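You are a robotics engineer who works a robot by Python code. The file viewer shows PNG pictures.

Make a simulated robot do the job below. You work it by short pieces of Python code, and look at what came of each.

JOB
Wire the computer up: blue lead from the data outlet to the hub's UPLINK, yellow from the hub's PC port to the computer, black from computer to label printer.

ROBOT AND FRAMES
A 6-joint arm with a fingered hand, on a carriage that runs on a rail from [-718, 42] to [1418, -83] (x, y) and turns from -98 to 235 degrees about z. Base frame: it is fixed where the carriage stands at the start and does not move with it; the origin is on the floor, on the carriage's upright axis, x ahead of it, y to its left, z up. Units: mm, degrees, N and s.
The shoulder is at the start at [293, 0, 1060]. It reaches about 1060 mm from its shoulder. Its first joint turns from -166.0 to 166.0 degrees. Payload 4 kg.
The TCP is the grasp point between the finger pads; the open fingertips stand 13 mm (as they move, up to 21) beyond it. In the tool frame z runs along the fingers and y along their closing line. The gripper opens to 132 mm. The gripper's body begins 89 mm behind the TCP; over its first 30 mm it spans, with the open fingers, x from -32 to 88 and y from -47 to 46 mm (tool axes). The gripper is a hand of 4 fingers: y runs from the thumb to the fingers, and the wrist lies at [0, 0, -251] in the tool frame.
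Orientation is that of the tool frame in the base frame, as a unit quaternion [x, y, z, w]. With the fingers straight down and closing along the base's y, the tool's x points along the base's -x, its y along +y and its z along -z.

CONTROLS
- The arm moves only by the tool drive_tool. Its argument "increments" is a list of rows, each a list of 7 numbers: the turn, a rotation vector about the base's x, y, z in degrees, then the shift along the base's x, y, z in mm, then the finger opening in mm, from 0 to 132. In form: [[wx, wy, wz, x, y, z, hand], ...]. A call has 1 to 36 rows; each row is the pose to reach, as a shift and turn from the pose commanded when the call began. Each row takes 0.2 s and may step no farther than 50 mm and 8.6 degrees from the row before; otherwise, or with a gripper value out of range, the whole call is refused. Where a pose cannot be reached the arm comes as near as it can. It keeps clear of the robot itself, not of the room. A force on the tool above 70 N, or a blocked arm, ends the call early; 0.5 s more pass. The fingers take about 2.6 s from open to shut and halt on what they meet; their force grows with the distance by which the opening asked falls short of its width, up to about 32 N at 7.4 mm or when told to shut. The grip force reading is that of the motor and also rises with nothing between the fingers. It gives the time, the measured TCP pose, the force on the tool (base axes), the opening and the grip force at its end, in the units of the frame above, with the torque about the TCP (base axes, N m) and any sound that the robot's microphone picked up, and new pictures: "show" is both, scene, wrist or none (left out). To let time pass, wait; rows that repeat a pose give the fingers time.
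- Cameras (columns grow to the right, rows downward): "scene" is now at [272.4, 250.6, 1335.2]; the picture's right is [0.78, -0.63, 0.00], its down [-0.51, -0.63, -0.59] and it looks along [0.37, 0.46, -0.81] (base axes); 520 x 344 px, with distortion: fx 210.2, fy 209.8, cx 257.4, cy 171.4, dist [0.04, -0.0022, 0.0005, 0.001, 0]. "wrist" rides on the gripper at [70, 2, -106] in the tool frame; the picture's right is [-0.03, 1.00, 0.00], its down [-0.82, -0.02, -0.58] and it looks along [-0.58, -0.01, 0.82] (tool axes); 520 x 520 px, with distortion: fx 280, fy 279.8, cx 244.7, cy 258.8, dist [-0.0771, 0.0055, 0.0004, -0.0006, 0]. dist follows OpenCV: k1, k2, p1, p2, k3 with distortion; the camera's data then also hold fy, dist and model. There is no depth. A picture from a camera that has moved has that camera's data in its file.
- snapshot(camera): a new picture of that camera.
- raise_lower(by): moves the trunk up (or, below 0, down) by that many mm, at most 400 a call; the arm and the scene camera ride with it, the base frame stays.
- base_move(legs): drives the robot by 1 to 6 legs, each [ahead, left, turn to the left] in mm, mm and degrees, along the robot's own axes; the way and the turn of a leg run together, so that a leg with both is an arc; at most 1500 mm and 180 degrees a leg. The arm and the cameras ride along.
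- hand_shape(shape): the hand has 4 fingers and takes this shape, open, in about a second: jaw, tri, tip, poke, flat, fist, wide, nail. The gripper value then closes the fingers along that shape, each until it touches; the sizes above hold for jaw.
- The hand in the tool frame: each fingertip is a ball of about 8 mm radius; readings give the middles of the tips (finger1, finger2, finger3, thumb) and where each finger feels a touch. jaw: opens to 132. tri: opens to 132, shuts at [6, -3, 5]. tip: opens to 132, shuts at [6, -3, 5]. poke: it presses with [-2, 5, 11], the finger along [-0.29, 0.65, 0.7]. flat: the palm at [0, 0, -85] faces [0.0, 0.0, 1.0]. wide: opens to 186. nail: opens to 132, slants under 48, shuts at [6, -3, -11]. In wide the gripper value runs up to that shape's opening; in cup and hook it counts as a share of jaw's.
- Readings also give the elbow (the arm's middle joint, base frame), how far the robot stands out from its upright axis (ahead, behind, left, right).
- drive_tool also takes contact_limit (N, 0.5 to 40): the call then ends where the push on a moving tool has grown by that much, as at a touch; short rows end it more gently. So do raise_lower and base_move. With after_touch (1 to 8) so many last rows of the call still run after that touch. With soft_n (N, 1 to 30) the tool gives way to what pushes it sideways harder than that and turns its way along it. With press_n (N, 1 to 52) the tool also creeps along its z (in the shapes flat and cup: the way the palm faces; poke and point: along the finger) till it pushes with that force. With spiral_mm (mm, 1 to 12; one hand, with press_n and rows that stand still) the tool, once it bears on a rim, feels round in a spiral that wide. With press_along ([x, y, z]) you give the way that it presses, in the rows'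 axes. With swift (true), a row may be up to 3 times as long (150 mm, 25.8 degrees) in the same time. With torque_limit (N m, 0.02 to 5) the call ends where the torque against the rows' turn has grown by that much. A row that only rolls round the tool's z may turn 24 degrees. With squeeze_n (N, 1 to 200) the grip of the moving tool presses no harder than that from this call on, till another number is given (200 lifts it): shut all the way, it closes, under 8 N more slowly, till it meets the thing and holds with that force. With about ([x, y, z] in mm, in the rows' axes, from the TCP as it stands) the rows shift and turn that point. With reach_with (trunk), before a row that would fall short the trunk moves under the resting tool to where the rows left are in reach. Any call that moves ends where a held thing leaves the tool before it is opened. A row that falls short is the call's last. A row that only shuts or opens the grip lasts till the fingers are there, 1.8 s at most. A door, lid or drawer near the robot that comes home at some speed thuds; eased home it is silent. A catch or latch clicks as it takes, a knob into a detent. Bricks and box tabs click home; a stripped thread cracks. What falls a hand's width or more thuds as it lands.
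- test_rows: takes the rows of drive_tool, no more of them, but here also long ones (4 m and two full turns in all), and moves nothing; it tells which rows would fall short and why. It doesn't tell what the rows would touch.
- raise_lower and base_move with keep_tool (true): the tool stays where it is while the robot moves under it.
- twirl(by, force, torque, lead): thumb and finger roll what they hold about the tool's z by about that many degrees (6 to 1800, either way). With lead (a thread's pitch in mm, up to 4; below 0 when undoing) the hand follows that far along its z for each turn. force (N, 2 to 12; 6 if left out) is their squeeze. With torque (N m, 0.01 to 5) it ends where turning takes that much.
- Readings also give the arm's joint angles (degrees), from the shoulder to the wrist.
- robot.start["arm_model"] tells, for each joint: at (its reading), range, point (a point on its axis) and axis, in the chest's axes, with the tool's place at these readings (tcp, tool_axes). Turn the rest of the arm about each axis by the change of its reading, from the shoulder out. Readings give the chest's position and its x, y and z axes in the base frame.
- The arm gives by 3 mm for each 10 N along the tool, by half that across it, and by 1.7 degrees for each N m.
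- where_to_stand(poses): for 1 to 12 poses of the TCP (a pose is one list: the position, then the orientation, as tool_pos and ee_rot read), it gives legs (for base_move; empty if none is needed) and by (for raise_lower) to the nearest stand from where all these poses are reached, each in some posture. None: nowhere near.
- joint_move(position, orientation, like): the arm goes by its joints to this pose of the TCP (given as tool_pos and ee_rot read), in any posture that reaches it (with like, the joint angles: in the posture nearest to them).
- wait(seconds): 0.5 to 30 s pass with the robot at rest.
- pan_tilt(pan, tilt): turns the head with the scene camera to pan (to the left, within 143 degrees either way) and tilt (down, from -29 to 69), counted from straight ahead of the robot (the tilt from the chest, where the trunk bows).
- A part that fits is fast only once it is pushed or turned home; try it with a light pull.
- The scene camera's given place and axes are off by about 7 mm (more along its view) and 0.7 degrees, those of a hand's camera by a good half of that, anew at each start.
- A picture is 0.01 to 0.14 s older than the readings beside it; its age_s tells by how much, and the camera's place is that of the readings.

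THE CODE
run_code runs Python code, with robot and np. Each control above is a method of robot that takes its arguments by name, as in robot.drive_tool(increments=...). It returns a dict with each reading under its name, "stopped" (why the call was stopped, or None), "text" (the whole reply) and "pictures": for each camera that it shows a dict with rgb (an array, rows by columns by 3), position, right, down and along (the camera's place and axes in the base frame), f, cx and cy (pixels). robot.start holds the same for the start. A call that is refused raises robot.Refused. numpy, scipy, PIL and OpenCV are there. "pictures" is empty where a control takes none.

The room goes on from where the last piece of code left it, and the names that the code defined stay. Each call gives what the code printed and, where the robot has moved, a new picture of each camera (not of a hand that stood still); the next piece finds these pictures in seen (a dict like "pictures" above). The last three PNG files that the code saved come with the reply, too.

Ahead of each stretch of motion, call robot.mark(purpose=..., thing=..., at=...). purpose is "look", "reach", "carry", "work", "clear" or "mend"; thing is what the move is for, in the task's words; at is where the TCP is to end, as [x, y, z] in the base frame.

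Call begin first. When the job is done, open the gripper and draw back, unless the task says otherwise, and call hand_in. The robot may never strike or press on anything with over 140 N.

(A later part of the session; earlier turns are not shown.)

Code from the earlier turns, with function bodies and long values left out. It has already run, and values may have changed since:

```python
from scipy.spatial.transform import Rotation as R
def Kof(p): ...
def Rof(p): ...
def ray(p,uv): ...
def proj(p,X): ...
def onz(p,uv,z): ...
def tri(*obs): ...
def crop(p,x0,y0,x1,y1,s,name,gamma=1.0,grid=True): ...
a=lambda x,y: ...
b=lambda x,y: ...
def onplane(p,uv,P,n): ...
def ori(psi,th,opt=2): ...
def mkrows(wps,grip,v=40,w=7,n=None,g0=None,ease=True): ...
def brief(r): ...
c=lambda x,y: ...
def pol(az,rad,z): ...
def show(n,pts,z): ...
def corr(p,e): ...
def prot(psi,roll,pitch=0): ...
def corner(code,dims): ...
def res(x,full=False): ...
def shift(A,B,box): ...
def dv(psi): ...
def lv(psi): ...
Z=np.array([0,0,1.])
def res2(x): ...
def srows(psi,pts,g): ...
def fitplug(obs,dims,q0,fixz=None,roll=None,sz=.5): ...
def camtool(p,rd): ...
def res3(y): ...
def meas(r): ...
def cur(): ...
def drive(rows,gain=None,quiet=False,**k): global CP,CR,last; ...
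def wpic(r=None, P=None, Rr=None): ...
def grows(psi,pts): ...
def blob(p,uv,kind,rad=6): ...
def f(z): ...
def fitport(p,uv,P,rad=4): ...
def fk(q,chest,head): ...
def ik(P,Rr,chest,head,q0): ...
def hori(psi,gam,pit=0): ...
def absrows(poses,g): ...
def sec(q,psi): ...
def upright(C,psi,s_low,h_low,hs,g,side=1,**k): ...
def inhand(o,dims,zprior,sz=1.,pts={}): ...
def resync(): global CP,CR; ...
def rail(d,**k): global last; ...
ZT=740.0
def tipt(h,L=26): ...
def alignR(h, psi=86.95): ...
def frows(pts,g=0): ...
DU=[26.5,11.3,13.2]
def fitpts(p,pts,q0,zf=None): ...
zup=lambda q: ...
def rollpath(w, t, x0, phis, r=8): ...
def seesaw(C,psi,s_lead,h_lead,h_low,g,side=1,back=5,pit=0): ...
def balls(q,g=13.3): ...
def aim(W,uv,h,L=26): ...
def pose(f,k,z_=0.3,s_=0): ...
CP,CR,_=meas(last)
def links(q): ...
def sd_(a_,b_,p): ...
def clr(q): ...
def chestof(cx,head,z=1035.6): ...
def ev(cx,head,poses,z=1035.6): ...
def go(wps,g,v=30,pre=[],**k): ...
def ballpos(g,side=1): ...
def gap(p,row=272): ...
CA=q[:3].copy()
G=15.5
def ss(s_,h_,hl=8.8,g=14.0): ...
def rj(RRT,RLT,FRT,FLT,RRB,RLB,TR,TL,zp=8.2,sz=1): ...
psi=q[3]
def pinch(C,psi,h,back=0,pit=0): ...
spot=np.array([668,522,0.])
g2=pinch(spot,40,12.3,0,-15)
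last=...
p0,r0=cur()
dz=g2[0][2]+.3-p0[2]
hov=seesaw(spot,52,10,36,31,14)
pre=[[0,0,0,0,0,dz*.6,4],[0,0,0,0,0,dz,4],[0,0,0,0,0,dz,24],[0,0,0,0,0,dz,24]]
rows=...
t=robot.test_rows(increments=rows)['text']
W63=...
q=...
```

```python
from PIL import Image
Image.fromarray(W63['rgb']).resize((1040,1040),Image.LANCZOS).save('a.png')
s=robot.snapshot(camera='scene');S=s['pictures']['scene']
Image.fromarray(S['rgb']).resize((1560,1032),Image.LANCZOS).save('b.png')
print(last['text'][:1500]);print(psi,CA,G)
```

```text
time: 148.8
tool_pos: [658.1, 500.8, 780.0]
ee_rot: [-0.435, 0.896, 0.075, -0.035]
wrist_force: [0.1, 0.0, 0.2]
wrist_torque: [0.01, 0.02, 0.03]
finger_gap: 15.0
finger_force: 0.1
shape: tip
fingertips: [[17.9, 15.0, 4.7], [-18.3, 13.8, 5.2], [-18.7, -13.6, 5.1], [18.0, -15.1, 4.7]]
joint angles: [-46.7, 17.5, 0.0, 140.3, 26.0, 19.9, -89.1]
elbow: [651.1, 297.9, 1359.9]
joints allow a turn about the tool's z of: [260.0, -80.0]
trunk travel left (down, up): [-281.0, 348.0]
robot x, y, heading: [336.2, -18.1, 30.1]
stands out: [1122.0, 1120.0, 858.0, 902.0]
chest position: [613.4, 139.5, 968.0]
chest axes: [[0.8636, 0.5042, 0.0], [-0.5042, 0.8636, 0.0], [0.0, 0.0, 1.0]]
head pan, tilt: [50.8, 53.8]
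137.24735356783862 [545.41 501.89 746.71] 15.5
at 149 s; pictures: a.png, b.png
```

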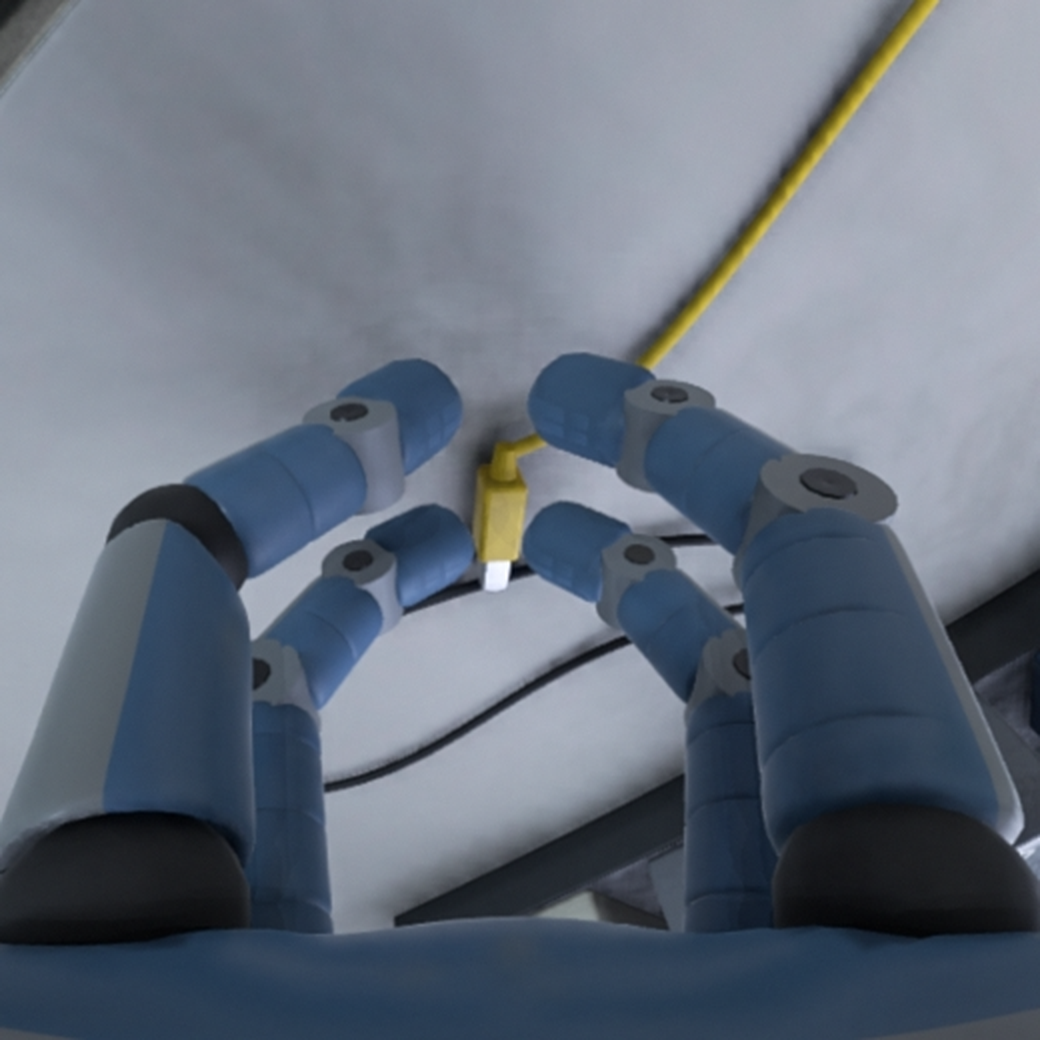

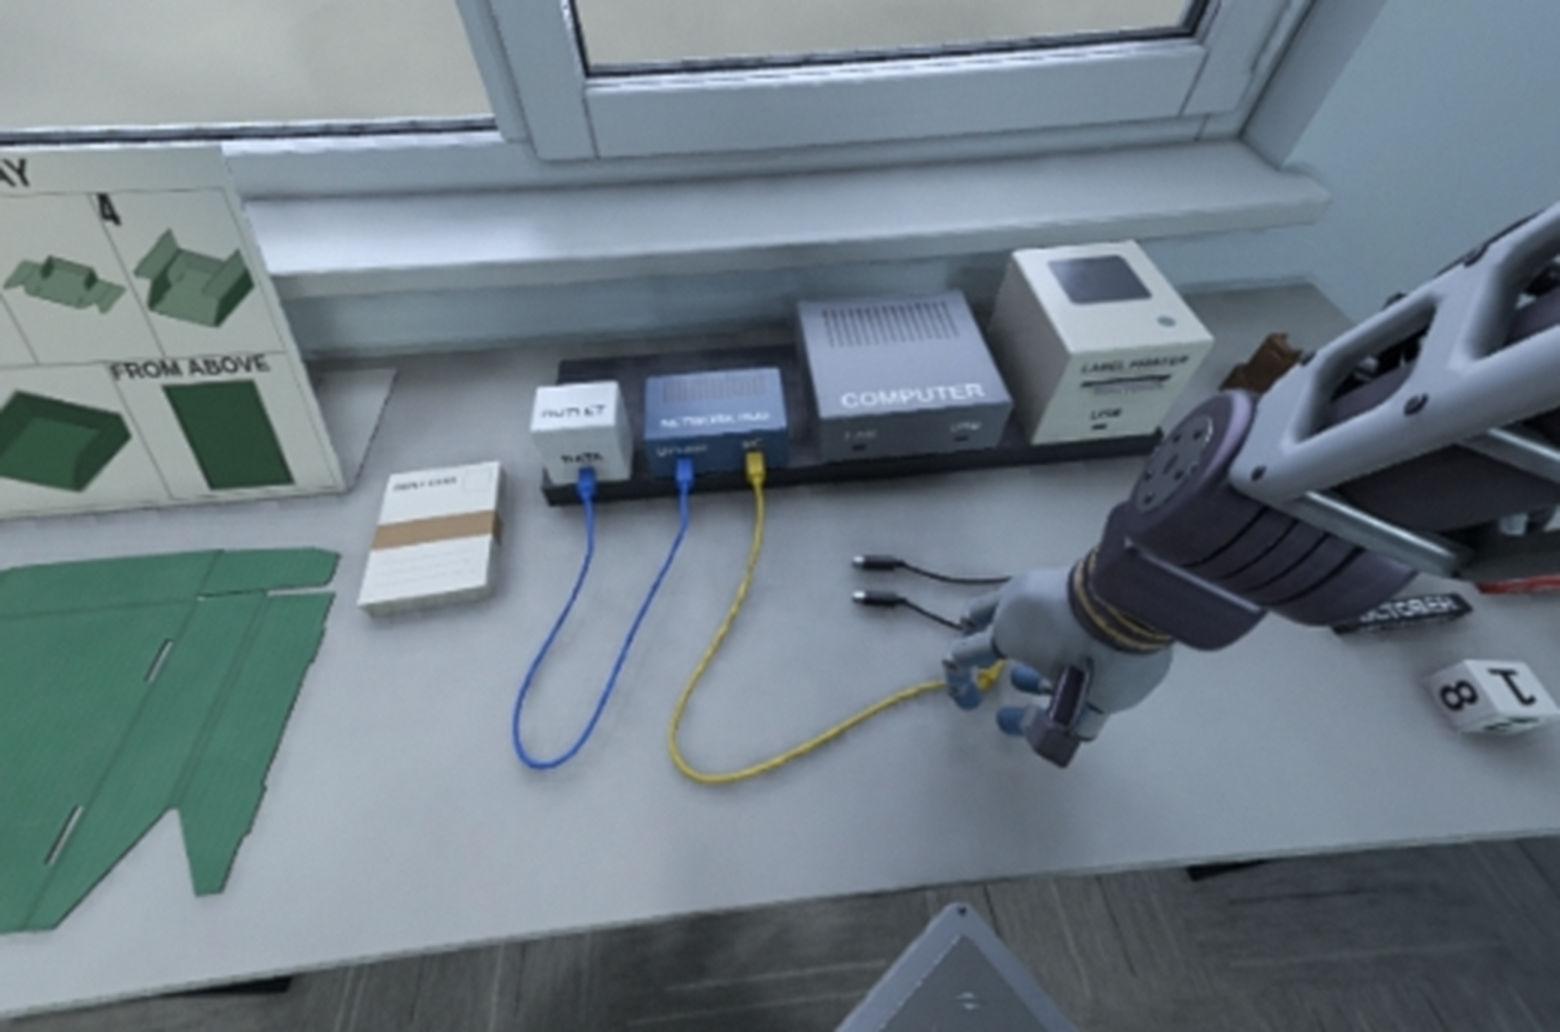

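```python
CA=q[:3].copy();psi=q[3]
P,Rr=ss(5.4,25.5,14.2)
robot.mark(purpose='reach',thing='yellow lead, second plug',at=[float(v) for v in P])
G=16.5
p0,r0=cur()
mid=((p0+P)/2,Rr)
rows=absrows([mid,(P,Rr),(P,Rr),(P,Rr)],G)
print(robot.test_rows(increments=rows)['text'])
drive(rows)
W64=wpic();print(gap(W64));crop(W64,190,200,310,320,7,'a.png',0.8);balls(q,14)
```

```text
every row is in reach
fingertips at the last pose, as now bent (base frame): [[641.0, 499.0, 766.0], [666.0, 525.0, 766.0], [686.0, 507.0, 755.0], [662.0, 480.0, 755.0]]
Traceback (most recent call last):
  File "code100", line 9, in <module>
    drive(rows)
    ~~~~~^^^^^^
  File "code27", line 14, in drive
    last=robot.drive_tool(increments=rows,**k)
Refused: row 1 steps farther than a row can; nothing moved
at 149 s; pictures: scene, wrist
```

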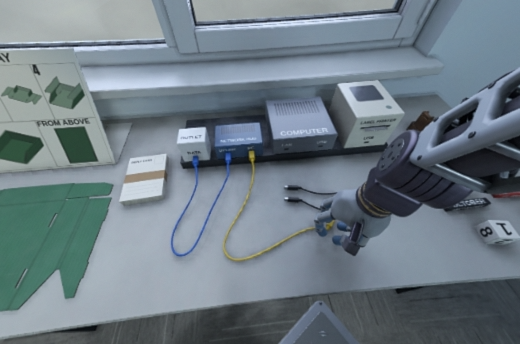

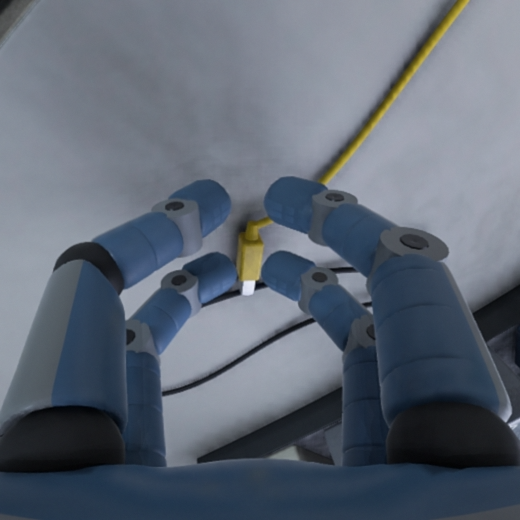

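```python
def between(A,B,n):
    (p0,r0),(p1,r1)=A,B;rv=(r1*r0.inv()).as_rotvec()
    return [(p0+(p1-p0)*t,R.from_rotvec(rv*t)*r0) for t in np.arange(1,n+1)/n]
rows=absrows(between(cur(),(P,Rr),4),G)
drive(rows)
W64=wpic();print(gap(W64));crop(W64,190,200,310,320,7,'a.png',0.8);balls(q,14)
```

```text
resid [ 0.47 -0.59 -0.43] [-0.18 -0.22  0.23]
stopped None | time 150.1 | tool_pos [665.4, 501.4, 765.2] | ee_rot [-0.399, 0.898, 0.169, -0.075] | wrist_force [0.9, 0.4, -0.5] | wrist_torque [0.01, 0.0, 0.01] | finger_gap 15.9 | finger_force 0.1 | fingertips [[18.1, 15.9, 5.0], [-17.8, 15.7, 4.8], [-17.8, -15.4, 4.8], [17.6, -16.2, 6.9]] | joint angles [-38.0, 20.6, 0.0, 144.1, 70.2, 21.3, -137.1] | 
  > joints allow a turn about the tool's z of: [310.0, -30.0]
CP [665.21 501.86 765.69]
[65, 65, 66, 67, 68, 69, 69, 68, 65, 55, 40, 25, 16, 13, 11, 11, 10, 9, 6, -4, -23, -42, -54, -60, -62, -63, -65, -70, -79, -90, -98, -96, -86, -78, -73, -70, -67, -65, -62, -61, -58, -49, -27, 3, 31, 48, 54, 55, 55, 55, 56, 56, 57, 57, 56, 56]
ball s,h,along [ 5.24 25.37 -5.05]
ball s,h,along [-23.32  14.11  -5.02]
at 150 s; pictures: scene, wrist, a.png
```

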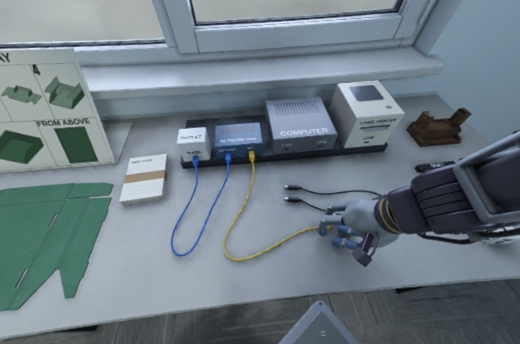

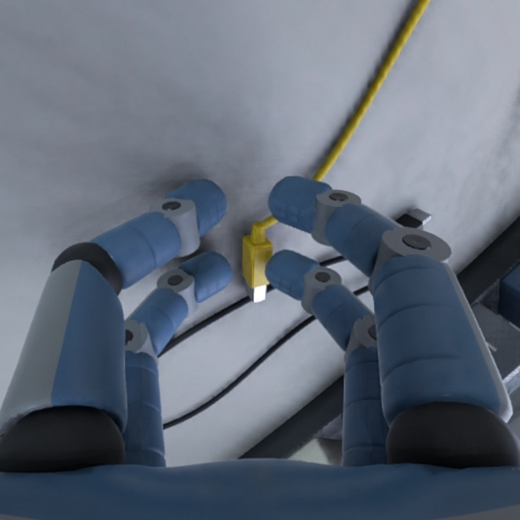

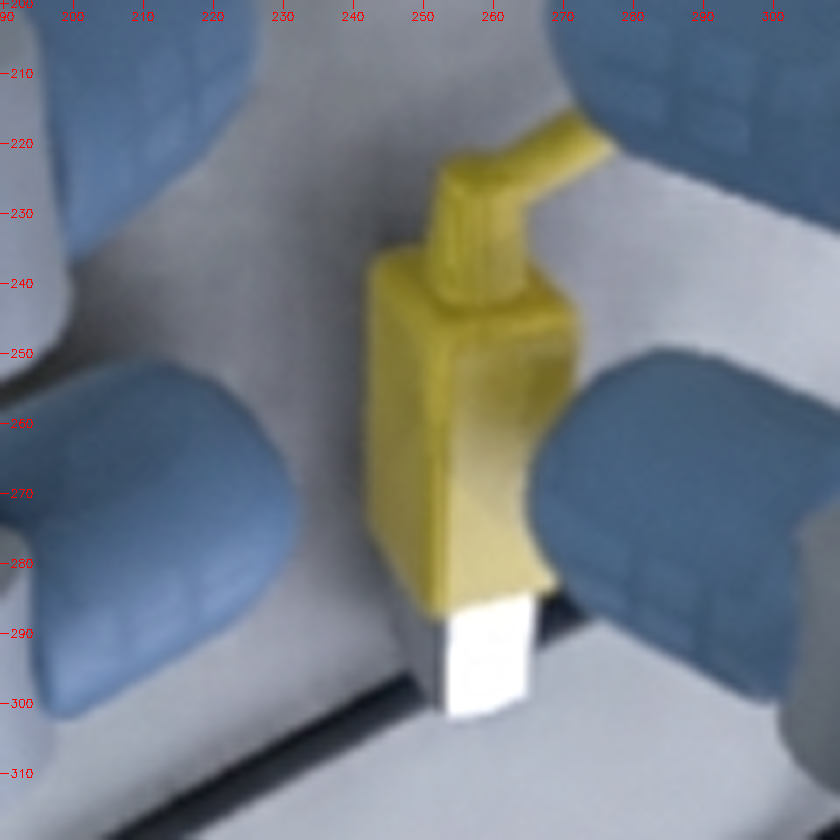

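```python
q=fitplug([(W63,dict(RRT=(242,244.5),RLT=(263.3,244),FRT=(240,280.3),FLT=(259,279.5),RRB=(238,232.5))),(W64,dict(RRT=(251.8,247),RLT=(272,244.3),FRT=(251.8,287.8),RRB=(242,236.5),FRB=(242,274)))],DU,q,ZT+6.9,0)
balls(q,15.2)
```

```text
fit [672.63 526.22 746.84  47.08  -0.98  -0.7 ] rms 0.8
ball s,h,along [ 5.73 25.59 -5.09]
ball s,h,along [-23.95  13.89  -4.74]
at 150 s; pictures: none, as the robot has not moved
```

```python
CA=q[:3].copy();psi=q[3];gg=15.0
RP=rollpath(12,14,.8,[9,18,27,35])
poses=[ss(5.2,22.5,11.2,gg),ss(5.2,20.1,8.8,gg)]+[ss(s_,h_-1.9,8.8,gg) for s_,h_ in RP]
print(RP)
robot.mark(purpose='work',thing='yellow lead, second plug: roll it flat',at=[float(v) for v in poses[-1][0]])
rows=absrows(poses,G)
print(robot.test_rows(increments=rows)['text'][:60])
drive(rows)
W65=wpic();crop(W65,190,200,310,320,7,'a.png',0.8);balls(q,gg)
```

```text
[(np.float64(7.410241784468977), np.float64(22.05087241158067)), (np.float64(9.647262931419476), np.float64(21.947101369483523)), (np.float64(11.91597031409043), np.float64(21.676839794473313)), (np.float64(13.960227895051931), np.float64(21.283229374769462))]
every row is in reach
fingertips at the last pose, as now be
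resid [-0.28  0.24  0.45] [ 0.23 -0.01  0.14]
stopped None | time 152.0 | tool_pos [658.4, 508.1, 760.4] | ee_rot [-0.395, 0.903, 0.157, -0.067] | wrist_force [-0.4, 0.6, 2.3] | wrist_torque [0.07, -0.01, -0.01] | finger_gap 16.1 | finger_force 0.1 | fingertips [[18.1, 15.9, 5.0], [-17.6, 15.0, 5.2], [-17.8, -15.4, 4.8], [17.4, -16.2, 5.4]] | joint angles [-40.7, 21.2, 0.0, 143.5, 69.7, 19.1, -133.4] | 
  > touch: [-, [-17.5, 9.8, 8.9], -, -]
  > joints allow a turn about the tool's z of: [300.0, -40.0]
CP [658.84 507.63 760.22]
ball s,h,along [14.06 19.53 -5.02]
ball s,h,along [-15.81   8.92  -4.98]
at 152 s; pictures: scene, wrist, a.png
```

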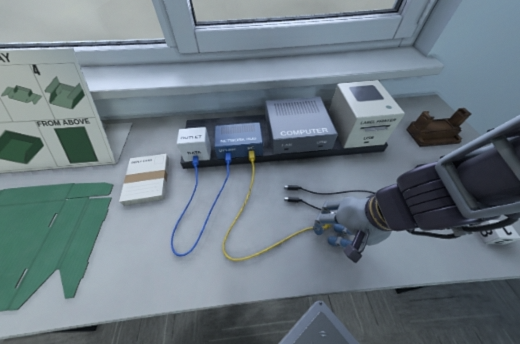

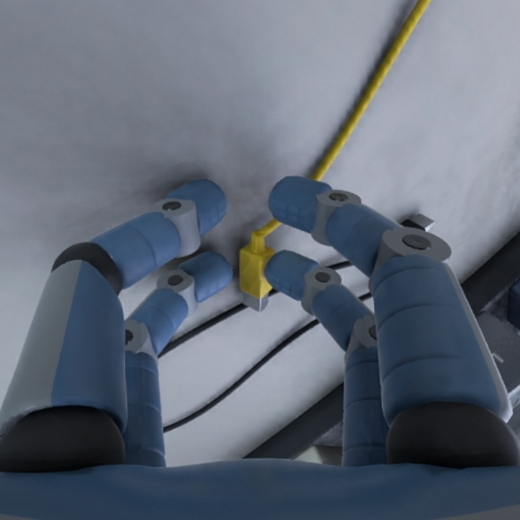

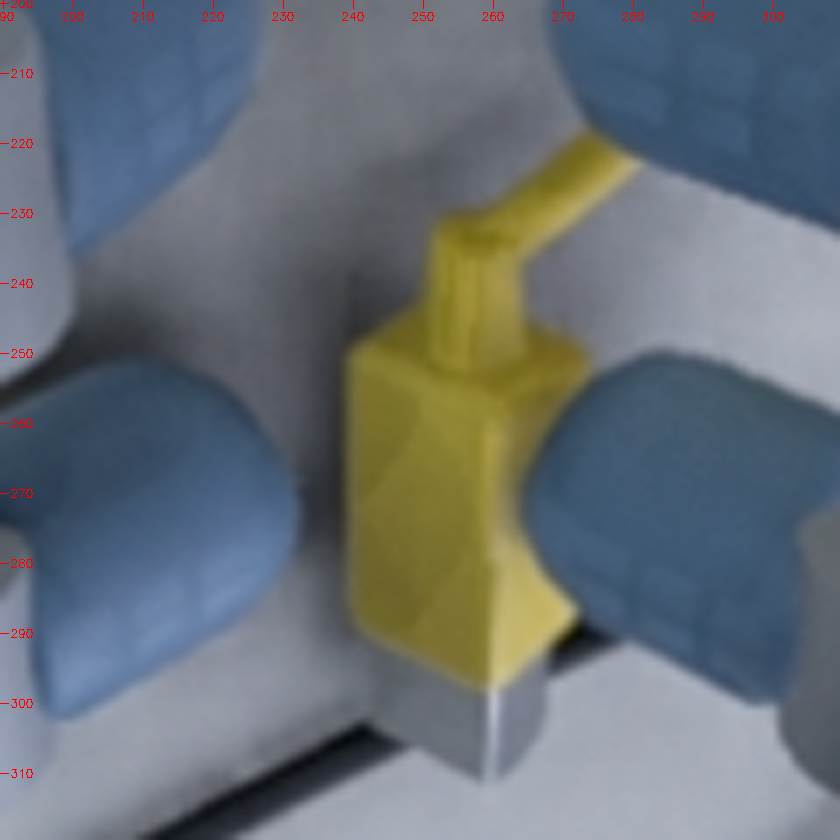

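```python
RP=rollpath(12,14,.8,[43,51,59])
poses=[ss(s_-.3,h_-2.7,8.5,gg) for s_,h_ in RP];print(np.round(RP,1))
drive(absrows(poses,G))
W66=wpic();crop(W66,190,200,310,320,7,'a.png',0.8);balls(q,gg)
```

```text
[[16.  20.7]
 [18.1 20. ]
 [20.2 19.1]]
resid [ 1.03 -0.73 -0.57] [ 0.07  0.16 -0.04]
stopped None | time 153.0 | tool_pos [655.5, 510.6, 757.9] | ee_rot [-0.396, 0.91, 0.116, -0.051] | wrist_force [1.3, -0.9, 4.0] | wrist_torque [-0.09, 0.01, 0.02] | finger_gap 16.2 | finger_force 0.1 | fingertips [[18.1, 15.9, 5.0], [-17.8, 15.7, 5.2], [-17.8, -15.4, 4.8], [18.4, -15.0, 5.5]] | joint angles [-44.7, 21.3, 0.0, 141.5, 51.8, 16.4, -112.0] | 
  > touch: [-, [-18.7, 9.7, 8.9], -, [19.6, -16.9, 14.1]]
  > joints allow a turn about the tool's z of: [280.0, -60.0]
CP [654.81 511.45 758.44]
ball s,h,along [19.59 16.25 -4.96]
ball s,h,along [-11.11   8.34  -4.96]
at 153 s; pictures: scene, wrist, a.png
```

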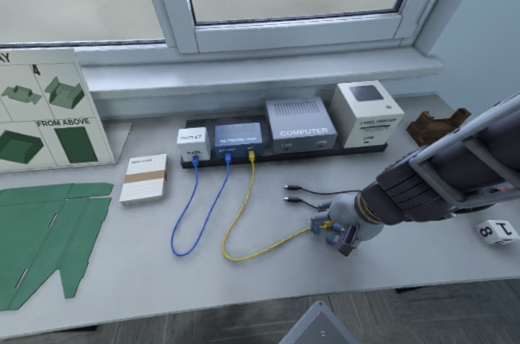

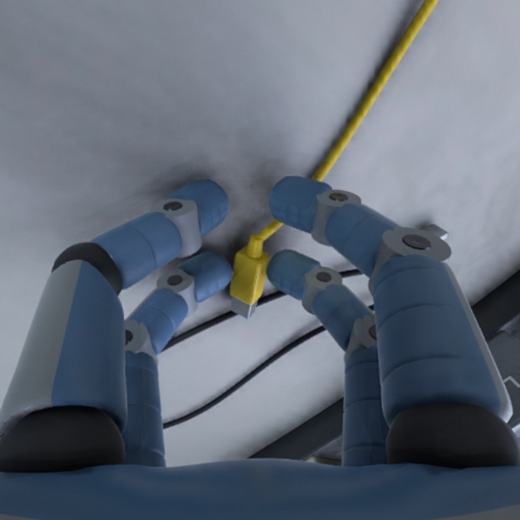

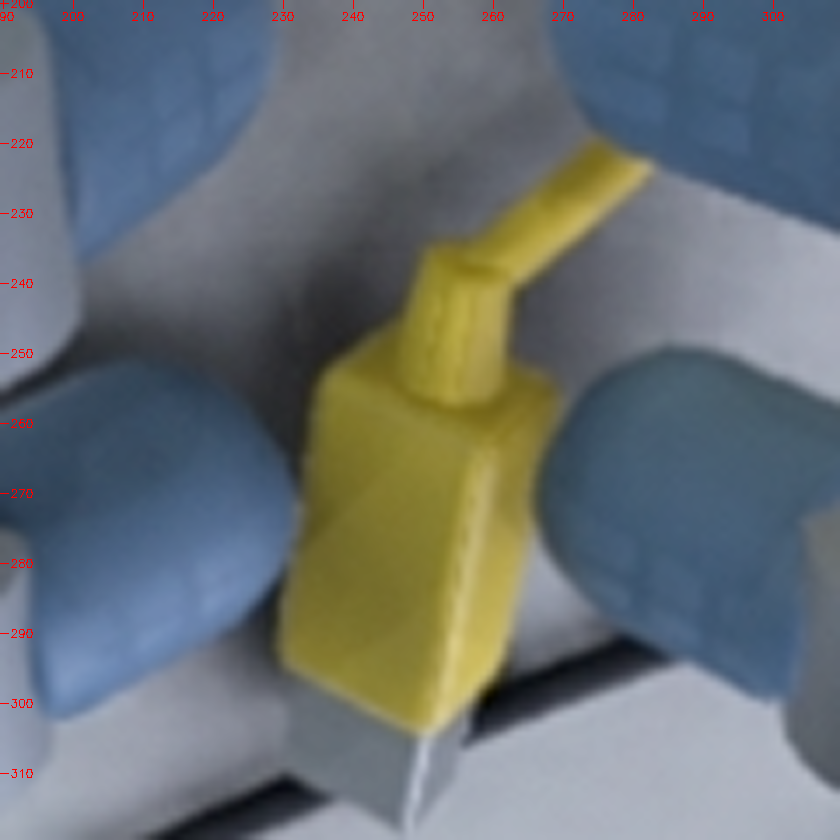

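```python
q2=fitplug([(W66,dict(RRT=(258,263),RLT=(269,254.3),FRT=(250.5,305),FLT=(261.5,294),RRB=(235,253),FRB=(229.5,294)))],DU,[668,531,748,40,-50,0])
print((q2[:3]-CA)@lv(psi),(q2[:3]-CA)@dv(psi));balls(q2,gg)
q1=fitplug([(W65,dict(RRT=(260,257),RLT=(274,250),FRT=(260,298),FLT=(272,287),RRB=(239.3,250),FRB=(239.5,289)))],DU,[668,531,748,40,-30,0])
print((q1[:3]-CA)@lv(psi),(q1[:3]-CA)@dv(psi))
```

```text
fit [670.16 530.22 748.42  38.35 -42.57   0.29] rms 0.34
4.535173356331557 1.2480779724269835
ball s,h,along [13.93 16.25 -8.42]
ball s,h,along [-16.41   8.34  -3.76]
fit [670.16 532.11 745.98  46.24 -31.76   0.93] rms 1.18
5.81556405151712 2.6302282138248225
at 153 s; pictures: none, as the robot has not moved
```

```python
from PIL import ImageDraw
names=[f'W{i}' for i in range(37,67) if f'W{i}' in globals()]
print(names)
n=len(names);cols=6;rows_=(n+cols-1)//cols
im=Image.new('RGB',(cols*270,rows_*300))
for i,k in enumerate(names):
    a=globals()[k]['rgb'][220:320,205:295];t=Image.fromarray(a).resize((270,300),Image.BICUBIC);ImageDraw.Draw(t).text((3,3),k,fill=(255,0,0));im.paste(t,((i%cols)*270,(i//cols)*300))
im.save('a.png')
```

```text
['W37', 'W38', 'W39', 'W40', 'W41', 'W42', 'W43', 'W44', 'W45', 'W46', 'W47', 'W48', 'W49', 'W50', 'W51', 'W52', 'W53', 'W54', 'W55', 'W56', 'W57', 'W58', 'W59', 'W60', 'W61', 'W62', 'W63', 'W64', 'W65', 'W66']
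at 153 s; pictures: a.png
```

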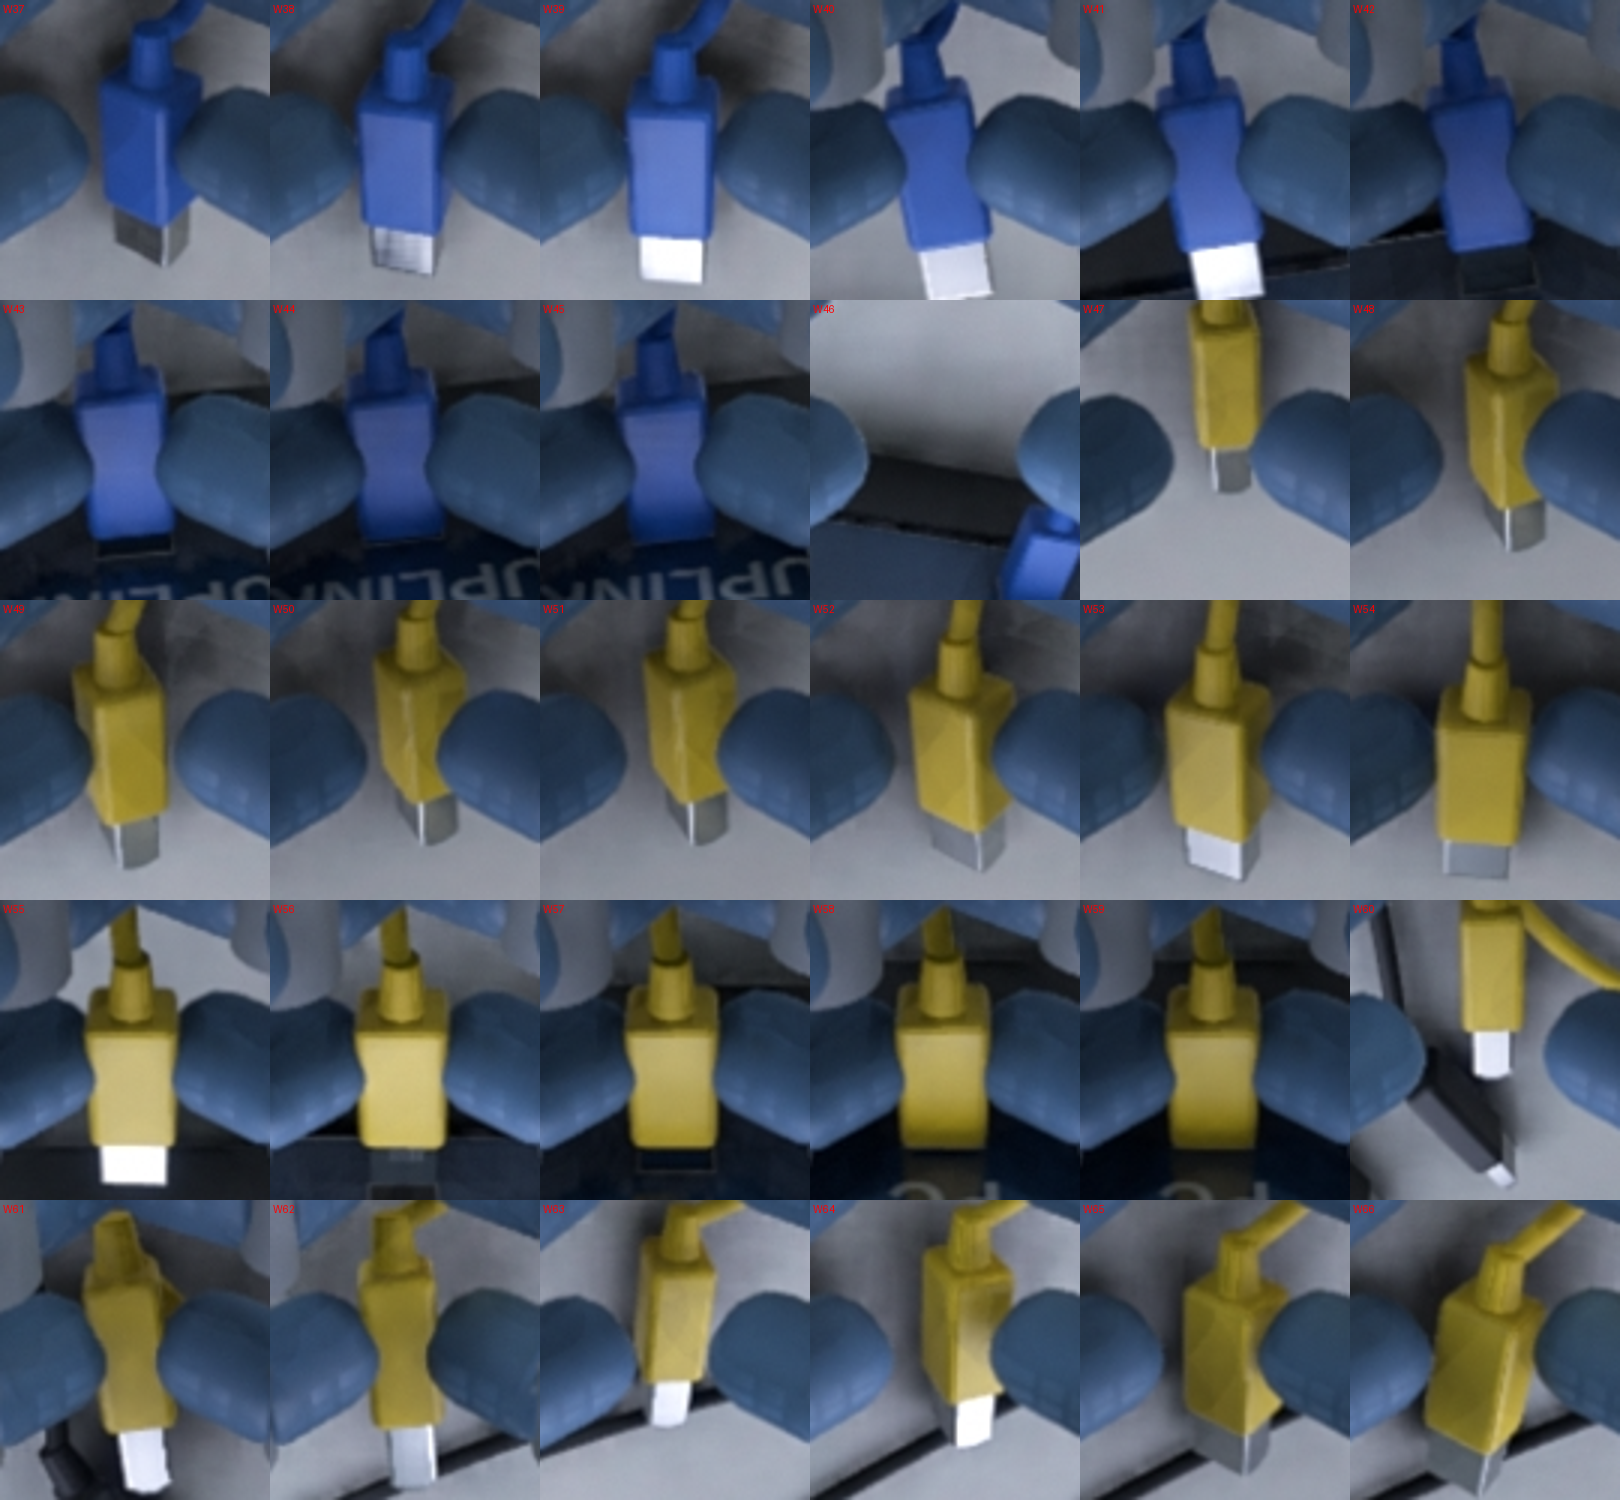

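```python
import math,time
def sim2(w,t,st,path,mu=0.9,mt=0.5,tq=4.,k=1.5,r=8.,n=260,ks=0.0,trace=False):
    # st=(s,z,phi deg); path: list of (sL,hL,sR,hR) commanded tip middles; phi>0: top goes to +s
    x,z,ph=st[0],st[1],math.radians(st[2]);B=[list(path[0][:2]),list(path[0][2:])]
    kc=12.;ft={};out=[];a=0.022;Ig=(w*w+t*t)/4
    dx=dz=dph=0;dB=[[0,0],[0,0]]
    for i in range(1,len(path)):
        p0,p1=path[i-1],path[i]
        for j in range(n):
            u_=min(1,(j+1)/(n*.8));c=[p0[m]+(p1[m]-p0[m])*u_ for m in range(4)]
            sn,cs=math.sin(ph),math.cos(ph)
            Fx=-ks*x;Fz=-.04;T=-tq*min(1,max(-1,ph/.1));Ns=[0,0]
            for ci,(uu,vv) in enumerate(((w/2,-t/2),(w/2,t/2),(-w/2,-t/2),(-w/2,t/2))):
                rx=uu*cs+vv*sn;rz=-uu*sn+vv*cs;pen=-(z+rz)
                if pen>0:
                    N=kc*pen;f=ft.get(ci,0)-kc*(dx+dph*rz);f=max(-mt*N,min(mt*N,f));ft[ci]=f
                    Fx+=f;Fz+=N;T+=f*rz-N*rx
                else: ft[ci]=0
            for b in(0,1):
                bx,bz=B[b];gx=k*(c[2*b]-bx);gz=k*(c[2*b+1]-bz)
                if bz<r: gz+=kc*(r-bz)
                ex,ez=bx-x,bz-z;lu=ex*cs-ez*sn;lv_=ex*sn+ez*cs
                cu=max(-w/2,min(w/2,lu));cv=max(-t/2,min(t/2,lv_));du,dv_=lu-cu,lv_-cv;d=math.hypot(du,dv_)
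                if 1e-6<d<r:
                    nx=(du*cs+dv_*sn)/d;nz=(-du*sn+dv_*cs)/d;rx=cu*cs+cv*sn;rz=-cu*sn+cv*cs;N=kc*(r-d);Ns[b]=N
                    tx,tz=nz,-nx;rel=(dB[b][0]-dx-dph*rz)*tx+(dB[b][1]-dz+dph*rx)*tz
                    f=ft.get(10+b,0)+kc*rel;f=max(-mu*N,min(mu*N,f));ft[10+b]=f
                    fx=-N*nx+f*tx;fz=-N*nz+f*tz;Fx+=fx;Fz+=fz;T+=fx*rz-fz*rx;gx-=fx;gz-=fz
                else: ft[10+b]=0
                dB[b]=[a*gx,a*gz]
            for b in(0,1): B[b][0]+=dB[b][0];B[b][1]+=dB[b][1]
            dx,dz,dph=a*Fx,a*Fz,a*T/Ig;x+=dx;z+=dz;ph+=dph
        out.append((round(x,1),round(math.degrees(ph)),round(Ns[0],1),round(Ns[1],1)))
    return out
def tips(s_,h_,hl,g,gc=None):
    D=g+16.7;ga=math.asin((h_-hl)/D);m=s_-D/2*math.cos(ga);mh=(h_+hl)/2;D2=(g if gc is None else gc)+16.7
    return (m+D2/2*math.cos(ga),mh+D2/2*math.sin(ga),m-D2/2*math.cos(ga),mh-D2/2*math.sin(ga))
base=[tips(5.2,22.5,11.2,15),tips(5.2,20.1,8.8,15)]+[tips(s_,h_-1.9,8.8,15) for s_,h_ in rollpath(12,14,.8,[9,18,27,35])]+[tips(s_-.3,h_-2.7,8.5,15) for s_,h_ in rollpath(12,14,.8,[43,51,59])]
fin=[tips(21.3,15.5,8.6,14.5),tips(22.8,14,8.7,13.5,11.5),tips(24.3,12.5,8.8,13.3,11.5),tips(25.8,10.7,8.8,13.3,11.5),tips(27,8.9,8.8,13.3,11.5),tips(27,8.4,8.3,13.3,4)]
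t0=time.time()
for mu in(.6,.9,1.3):
  for mt in(.3,.6,.9):
    for tq in(1,5,12):
        o=sim2(12,14,(0,7,0),base+fin,mu,mt,tq)
        print(mu,mt,tq,o[4],o[7],'|',o[9],o[12],o[13])
print(time.time()-t0)
```

```text
0.6 0.3 1 (np.float64(5.1), 35, 1.9, 0) (np.float64(6.3), 53, 0, 0) | (np.float64(9.2), 62, 1.8, 2.1) (np.float64(12.2), 86, 1.4, 1.1) (np.float64(12.2), 89, 6.4, 6.0)
0.6 0.3 5 (np.float64(4.2), 30, 1.5, 0) (np.float64(6.4), 43, 0.7, 0) | (np.float64(9.0), 54, 2.2, 2.9) (np.float64(12.4), 81, 1.6, 1.2) (np.float64(12.3), 86, 6.4, 6.0)
0.6 0.3 12 (np.float64(5.1), 17, 2.3, 0) (np.float64(8.4), 39, 2.7, 0) | (np.float64(10.2), 51, 3.7, 1.3) (np.float64(12.5), 82, 1.7, 1.1) (np.float64(12.5), 85, 6.6, 5.9)
0.6 0.6 1 (np.float64(5.1), 35, 1.9, 0) (np.float64(8.2), 55, 1.5, 0) | (np.float64(9.7), 66, 2.2, 1.1) (np.float64(12.0), 90, 1.2, 1.2) (np.float64(12.0), 90, 6.2, 6.2)
0.6 0.6 5 (np.float64(4.2), 30, 1.5, 0) (np.float64(6.4), 43, 0.7, 0) | (np.float64(8.8), 56, 1.8, 3.2) (np.float64(12.3), 81, 1.5, 1.3) (np.float64(12.5), 85, 6.7, 5.8)
0.6 0.6 12 (np.float64(1.3), 0, 0, 0) (np.float64(3.0), 0, 0, 0.2) | (np.float64(7.6), 1, 0, 0.3) (np.float64(11.7), 0, 0, 0.1) (np.float64(12.0), 0, 4.9, 4.9)
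0.6 0.9 1 (np.float64(5.1), 35, 1.9, 0) (np.float64(8.2), 55, 1.5, 0) | (np.float64(9.8), 66, 2.4, 1.0) (np.float64(12.5), 88, 1.8, 0.6) (np.float64(12.6), 89, 6.9, 5.5)
0.6 0.9 5 (np.float64(4.2), 30, 1.5, 0) (np.float64(6.4), 43, 0.7, 0) | (np.float64(8.6), 56, 1.6, 3.3) (np.float64(12.1), 82, 1.2, 1.5) (np.float64(12.4), 85, 6.6, 5.9)
0.6 0.9 12 (np.float64(1.3), 0, 0, 0) (np.float64(3.0), 0, 0, 0.2) | (np.float64(7.6), 1, 0, 0.3) (np.float64(11.7), 0, 0, 0.1) (np.float64(12.0), 0, 4.9, 4.9)
0.9 0.3 1 (np.float64(5.1), 35, 1.9, 0) (np.float64(6.9), 63, 0, 0) | (np.float64(9.1), 68, 1.5, 1.6) (np.float64(11.9), 90, 1.0, 1.4) (np.float64(11.9), 90, 6.0, 6.4)
0.9 0.3 5 (np.float64(5.0), 34, 1.8, 0) (np.float64(8.3), 60, 1.3, 0) | (np.float64(9.2), 64, 1.8, 1.9) (np.float64(12.2), 87, 1.4, 1.0) (np.float64(12.3), 89, 6.5, 5.9)
0.9 0.3 12 (np.float64(5.8), 20, 2.5, 0) (np.float64(10.1), 48, 3.6, 0) | (np.float64(10.4), 67, 2.9, 0.3) (np.float64(12.2), 88, 1.4, 1.0) (np.float64(12.3), 89, 6.5, 5.9)
0.9 0.6 1 (np.float64(5.1), 35, 1.9, 0) (np.float64(9.1), 61, 2.4, 0) | (np.float64(9.6), 77, 2.2, 0.2) (np.float64(11.6), 90, 0.7, 1.7) (np.float64(11.6), 90, 5.7, 6.7)
0.9 0.6 5 (np.float64(5.0), 34, 1.8, 0) (np.float64(8.9), 59, 2.1, 0) | (np.float64(10.3), 70, 2.9, 0.0) (np.float64(11.8), 90, 0.9, 1.5) (np.float64(11.8), 90, 5.9, 6.5)
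0.9 0.6 12 (np.float64(4.0), 28, 1.4, 0) (np.float64(5.8), 39, 0.7, 0.5) | (np.float64(8.5), 51, 2.1, 3.7) (np.float64(12.4), 78, 1.7, 1.5) (np.float64(12.7), 81, 7.0, 5.7)
0.9 0.9 1 (np.float64(5.1), 35, 1.9, 0) (np.float64(9.1), 61, 2.4, 0) | (np.float64(10.7), 72, 3.4, 0) (np.float64(11.7), 90, 0.9, 1.5) (np.float64(11.7), 90, 5.9, 6.5)
0.9 0.9 5 (np.float64(5.0), 34, 1.8, 0) (np.float64(8.9), 59, 2.1, 0) | (np.float64(10.3), 70, 2.9, 0.0) (np.float64(12.7), 89, 2.1, 0.3) (np.float64(12.7), 89, 7.1, 5.3)
0.9 0.9 12 (np.float64(4.0), 28, 1.4, 0) (np.float64(5.8), 39, 0.7, 0.6) | (np.float64(8.3), 51, 1.8, 4.0) (np.float64(12.1), 79, 1.3, 1.8) (np.float64(12.5), 82, 6.7, 6.0)
1.3 0.3 1 (np.float64(5.1), 35, 1.9, 0) (np.float64(7.1), 69, 0.1, 0) | (np.float64(9.0), 72, 1.3, 1.4) (np.float64(11.7), 90, 0.9, 1.5) (np.float64(11.7), 90, 5.8, 6.6)
1.3 0.3 5 (np.float64(5.0), 34, 1.8, 0) (np.float64(8.5), 64, 1.6, 0) | (np.float64(9.1), 70, 1.4, 1.5) (np.float64(11.7), 90, 0.8, 1.6) (np.float64(11.7), 90, 5.8, 6.6)
1.3 0.3 12 (np.float64(5.8), 20, 2.5, 0) (np.float64(10.1), 48, 3.6, 0) | (np.float64(10.4), 69, 2.8, 0) (np.float64(11.7), 90, 0.8, 1.6) (np.float64(11.7), 90, 5.8, 6.6)
1.3 0.6 1 (np.float64(5.1), 35, 1.9, 0) (np.float64(9.1), 61, 2.4, 0) | (np.float64(9.6), 77, 2.2, 0.2) (np.float64(11.5), 90, 0.7, 1.7) (np.float64(11.6), 90, 5.6, 6.8)
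1.3 0.6 5 (np.float64(5.0), 34, 1.8, 0) (np.float64(9.0), 60, 2.2, 0) | (np.float64(10.6), 72, 3.2, 0) (np.float64(11.6), 90, 0.7, 1.7) (np.float64(11.6), 90, 5.7, 6.7)
1.3 0.6 12 (np.float64(4.8), 33, 1.7, 0) (np.float64(8.8), 59, 2.0, 0) | (np.float64(10.4), 71, 3.0, 0) (np.float64(11.8), 90, 0.9, 1.5) (np.float64(11.8), 90, 5.9, 6.5)
1.3 0.9 1 (np.float64(5.1), 35, 1.9, 0) (np.float64(9.1), 61, 2.4, 0) | (np.float64(10.7), 72, 3.4, 0) (np.float64(12.0), 90, 1.2, 1.2) (np.float64(12.0), 90, 6.2, 6.2)
1.3 0.9 5 (np.float64(5.0), 34, 1.8, 0) (np.float64(9.0), 60, 2.2, 0) | (np.float64(10.6), 72, 3.2, 0) (np.float64(12.4), 90, 1.7, 0.7) (np.float64(12.3), 90, 6.6, 5.8)
1.3 0.9 12 (np.float64(4.8), 33, 1.7, 0) (np.float64(8.8), 59, 2.0, 0) | (np.float64(10.4), 71, 3.0, 0) (np.float64(12.7), 89, 2.1, 0.3) (np.float64(12.7), 89, 7.1, 5.3)
2.595989465713501
at 153 s; pictures: none, as the robot has not moved
```

```python
sets=[(.6,.6,5),(.6,.3,5),(.9,.6,12),(.9,.9,12),(.75,.6,8),(.7,.8,7)]
def ev(fin):
    return [sim2(12,14,(0,7,0),base+fin,*p_)[-1][1] for p_ in sets]
print('std',ev(fin))
fb=fin[:-1]+[tips(29,8.5,8.5,13.3,11.5),tips(31,8.4,8.4,13.3,11.5),tips(31,8.4,8.3,13.3,4)];print('sweep',ev(fb))
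fc=[tips(20.8,14.8,8.6,15),tips(22.3,13.2,8.7,14.5,13.5),tips(24,11.6,8.8,14,12.5),tips(25.8,10,8.8,13.3,12),tips(27.5,8.6,8.8,13.3,12),tips(29,8.4,8.6,13.3,12),tips(29,8.4,8.3,13.3,4)];print('low',ev(fc))
fd=fin[:-1]+[tips(28.5,8.2,10.3,13.3,11.5),tips(30,8.3,8.6,13.3,11.5),tips(30,8.4,8.3,13.3,4)];print('over',ev(fd))
```

```text
std [85, 86, 81, 82, 83, 84]
sweep [87, 87, 85, 84, 86, 86]
low [87, 86, 84, 85, 86, 87]
over [87, 87, 85, 84, 86, 86]
at 153 s; pictures: none, as the robot has not moved
```

```python
poses=[ss(20.8,14.8,8.6,15),ss(22.3,13.2,8.7,14.5),ss(24,11.6,8.8,14),ss(25.8,10,8.8,13.3),ss(27.5,8.8,8.8,13.3),ss(29,8.6,8.6,13.3)]
drive(absrows(poses,[G,13,13,13,13,13]),squeeze_n=22)
W67=wpic();crop(W67,190,200,310,320,7,'a.png',0.8)
```

```text
resid [-0.52 -1.03  0.73] [ 0.11  0.05 -0.06]
stopped None | time 154.8 | tool_pos [646.5, 517.6, 754.8] | ee_rot [-0.399, 0.917, 0.001, 0.0] | wrist_force [0.5, -0.3, 3.3] | wrist_torque [-0.01, -0.07, -0.04] | finger_gap 13.1 | finger_force 0.1 | fingertips [[18.3, 13.9, 4.6], [-17.3, 14.5, 5.3], [-18.0, -14.2, 5.8], [18.4, -15.0, 5.5]] | joint angles [-54.7, 23.4, 0.0, 135.1, 0.2, 21.5, -52.2] | 
  > touch: [-, [-17.5, 7.7, 6.9], [-18.7, -12.2, 14.3], -]
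  > joints allow a turn about the tool's z of: [220.0, -120.0]
CP [646.59 518.65 755.08]
at 155 s; pictures: scene, wrist, a.png
```

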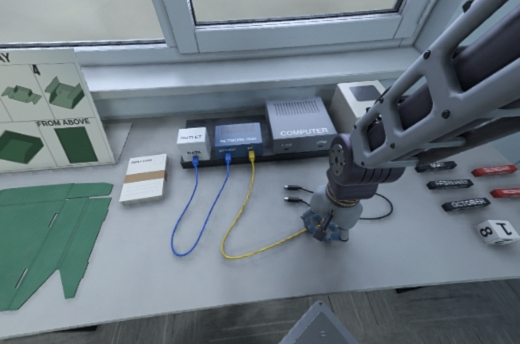

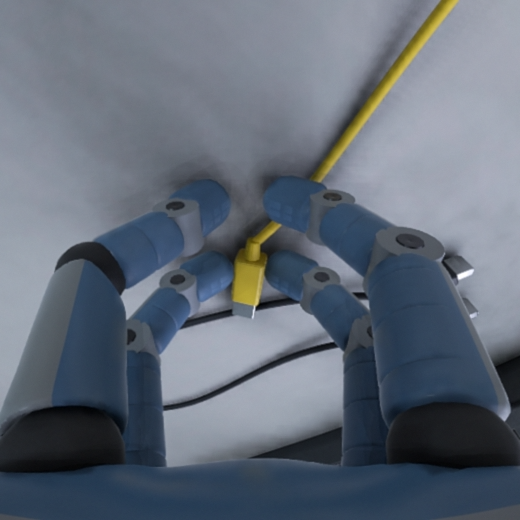

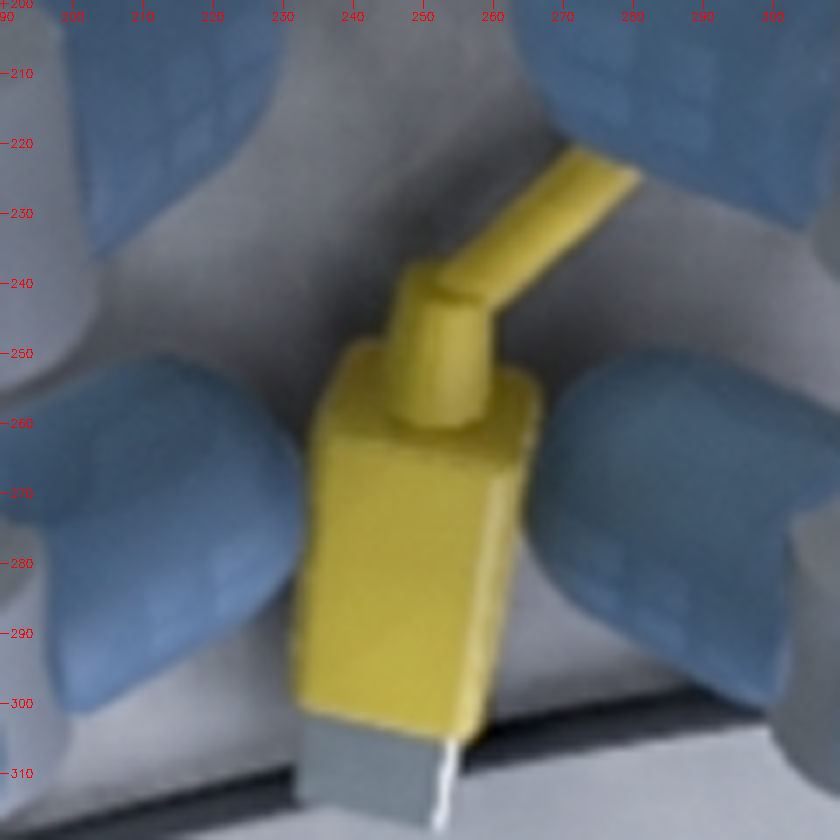

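```python
q3=fitplug([(W67,dict(RRT=(261.5,266),RLT=(267,254),FRT=(255,306),RRB=(234.5,261),FRB=(231.8,300.5),RLB=(239.5,248.3)))],DU,[662,538,748,40,-75,0])
balls(q3,13)
print(last['text'])
```

```text
fit [664.33 535.69 746.97  40.83 -76.15  -0.63] rms 0.75
ball s,h,along [15.43  8.79 -8.29]
ball s,h,along [-14.09   8.78  -5.06]
time: 154.8
tool_pos: [646.5, 517.6, 754.8]
ee_rot: [-0.399, 0.917, 0.001, 0.0]
wrist_force: [0.5, -0.3, 3.3]
wrist_torque: [-0.01, -0.07, -0.04]
finger_gap: 13.1
finger_force: 0.1
shape: tip
fingertips: [[18.3, 13.9, 4.6], [-17.3, 14.5, 5.3], [-18.0, -14.2, 5.8], [18.4, -15.0, 5.5]]
touch: [-, [-17.5, 7.7, 6.9], [-18.7, -12.2, 14.3], -]
joint angles: [-54.7, 23.4, 0.0, 135.1, 0.2, 21.5, -52.2]
elbow: [630.7, 343.0, 1339.7]
joints allow a turn about the tool's z of: [220.0, -120.0]
trunk travel left (down, up): [-281.0, 348.0]
robot x, y, heading: [336.2, -18.1, 30.1]
stands out: [1122.0, 1120.0, 858.0, 902.0]
chest position: [613.4, 139.4, 968.0]
chest axes: [[0.8636, 0.5042, 0.0], [-0.5042, 0.8636, 0.0001], [0.0, -0.0001, 1.0]]
head pan, tilt: [50.8, 53.8]
at 155 s; pictures: none, as the robot has not moved
```

```python
robot.mark(purpose='reach',thing='yellow lead, second plug',at=[float(v) for v in CP])
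drive(grows(psi,[(1.2,0,9.5),(2.4,-.2,0),(2.4,-.2,0)]),squeeze_n=22)
W68=wpic();crop(W68,190,200,310,320,7,'a.png',0.8)
```

```text
resid [ 0.21 -1.   -0.25] [-0.08  0.09 -0.04]
stopped None | time 155.7 | tool_pos [645.2, 519.5, 754.7] | ee_rot [-0.399, 0.917, 0.0, -0.001] | wrist_force [-0.3, 0.5, -1.3] | wrist_torque [-0.01, -0.02, 0.04] | finger_gap 10.7 | finger_force 22.2 | fingertips [[18.2, 2.9, 0.5], [-18.4, 12.9, 5.6], [-17.4, -10.7, 4.1], [17.9, -6.8, 2.0]] | joint angles [-55.0, 23.5, 0.0, 134.9, 0.3, 21.6, -52.1] | 
  > touch: [-, [-18.5, 8.5, 5.0], [-19.1, -6.8, 3.7], -]
  > joints allow a turn about the tool's z of: [220.0, -120.0]
CP [644.88 520.04 754.82]
at 156 s; pictures: scene, wrist, a.png
```

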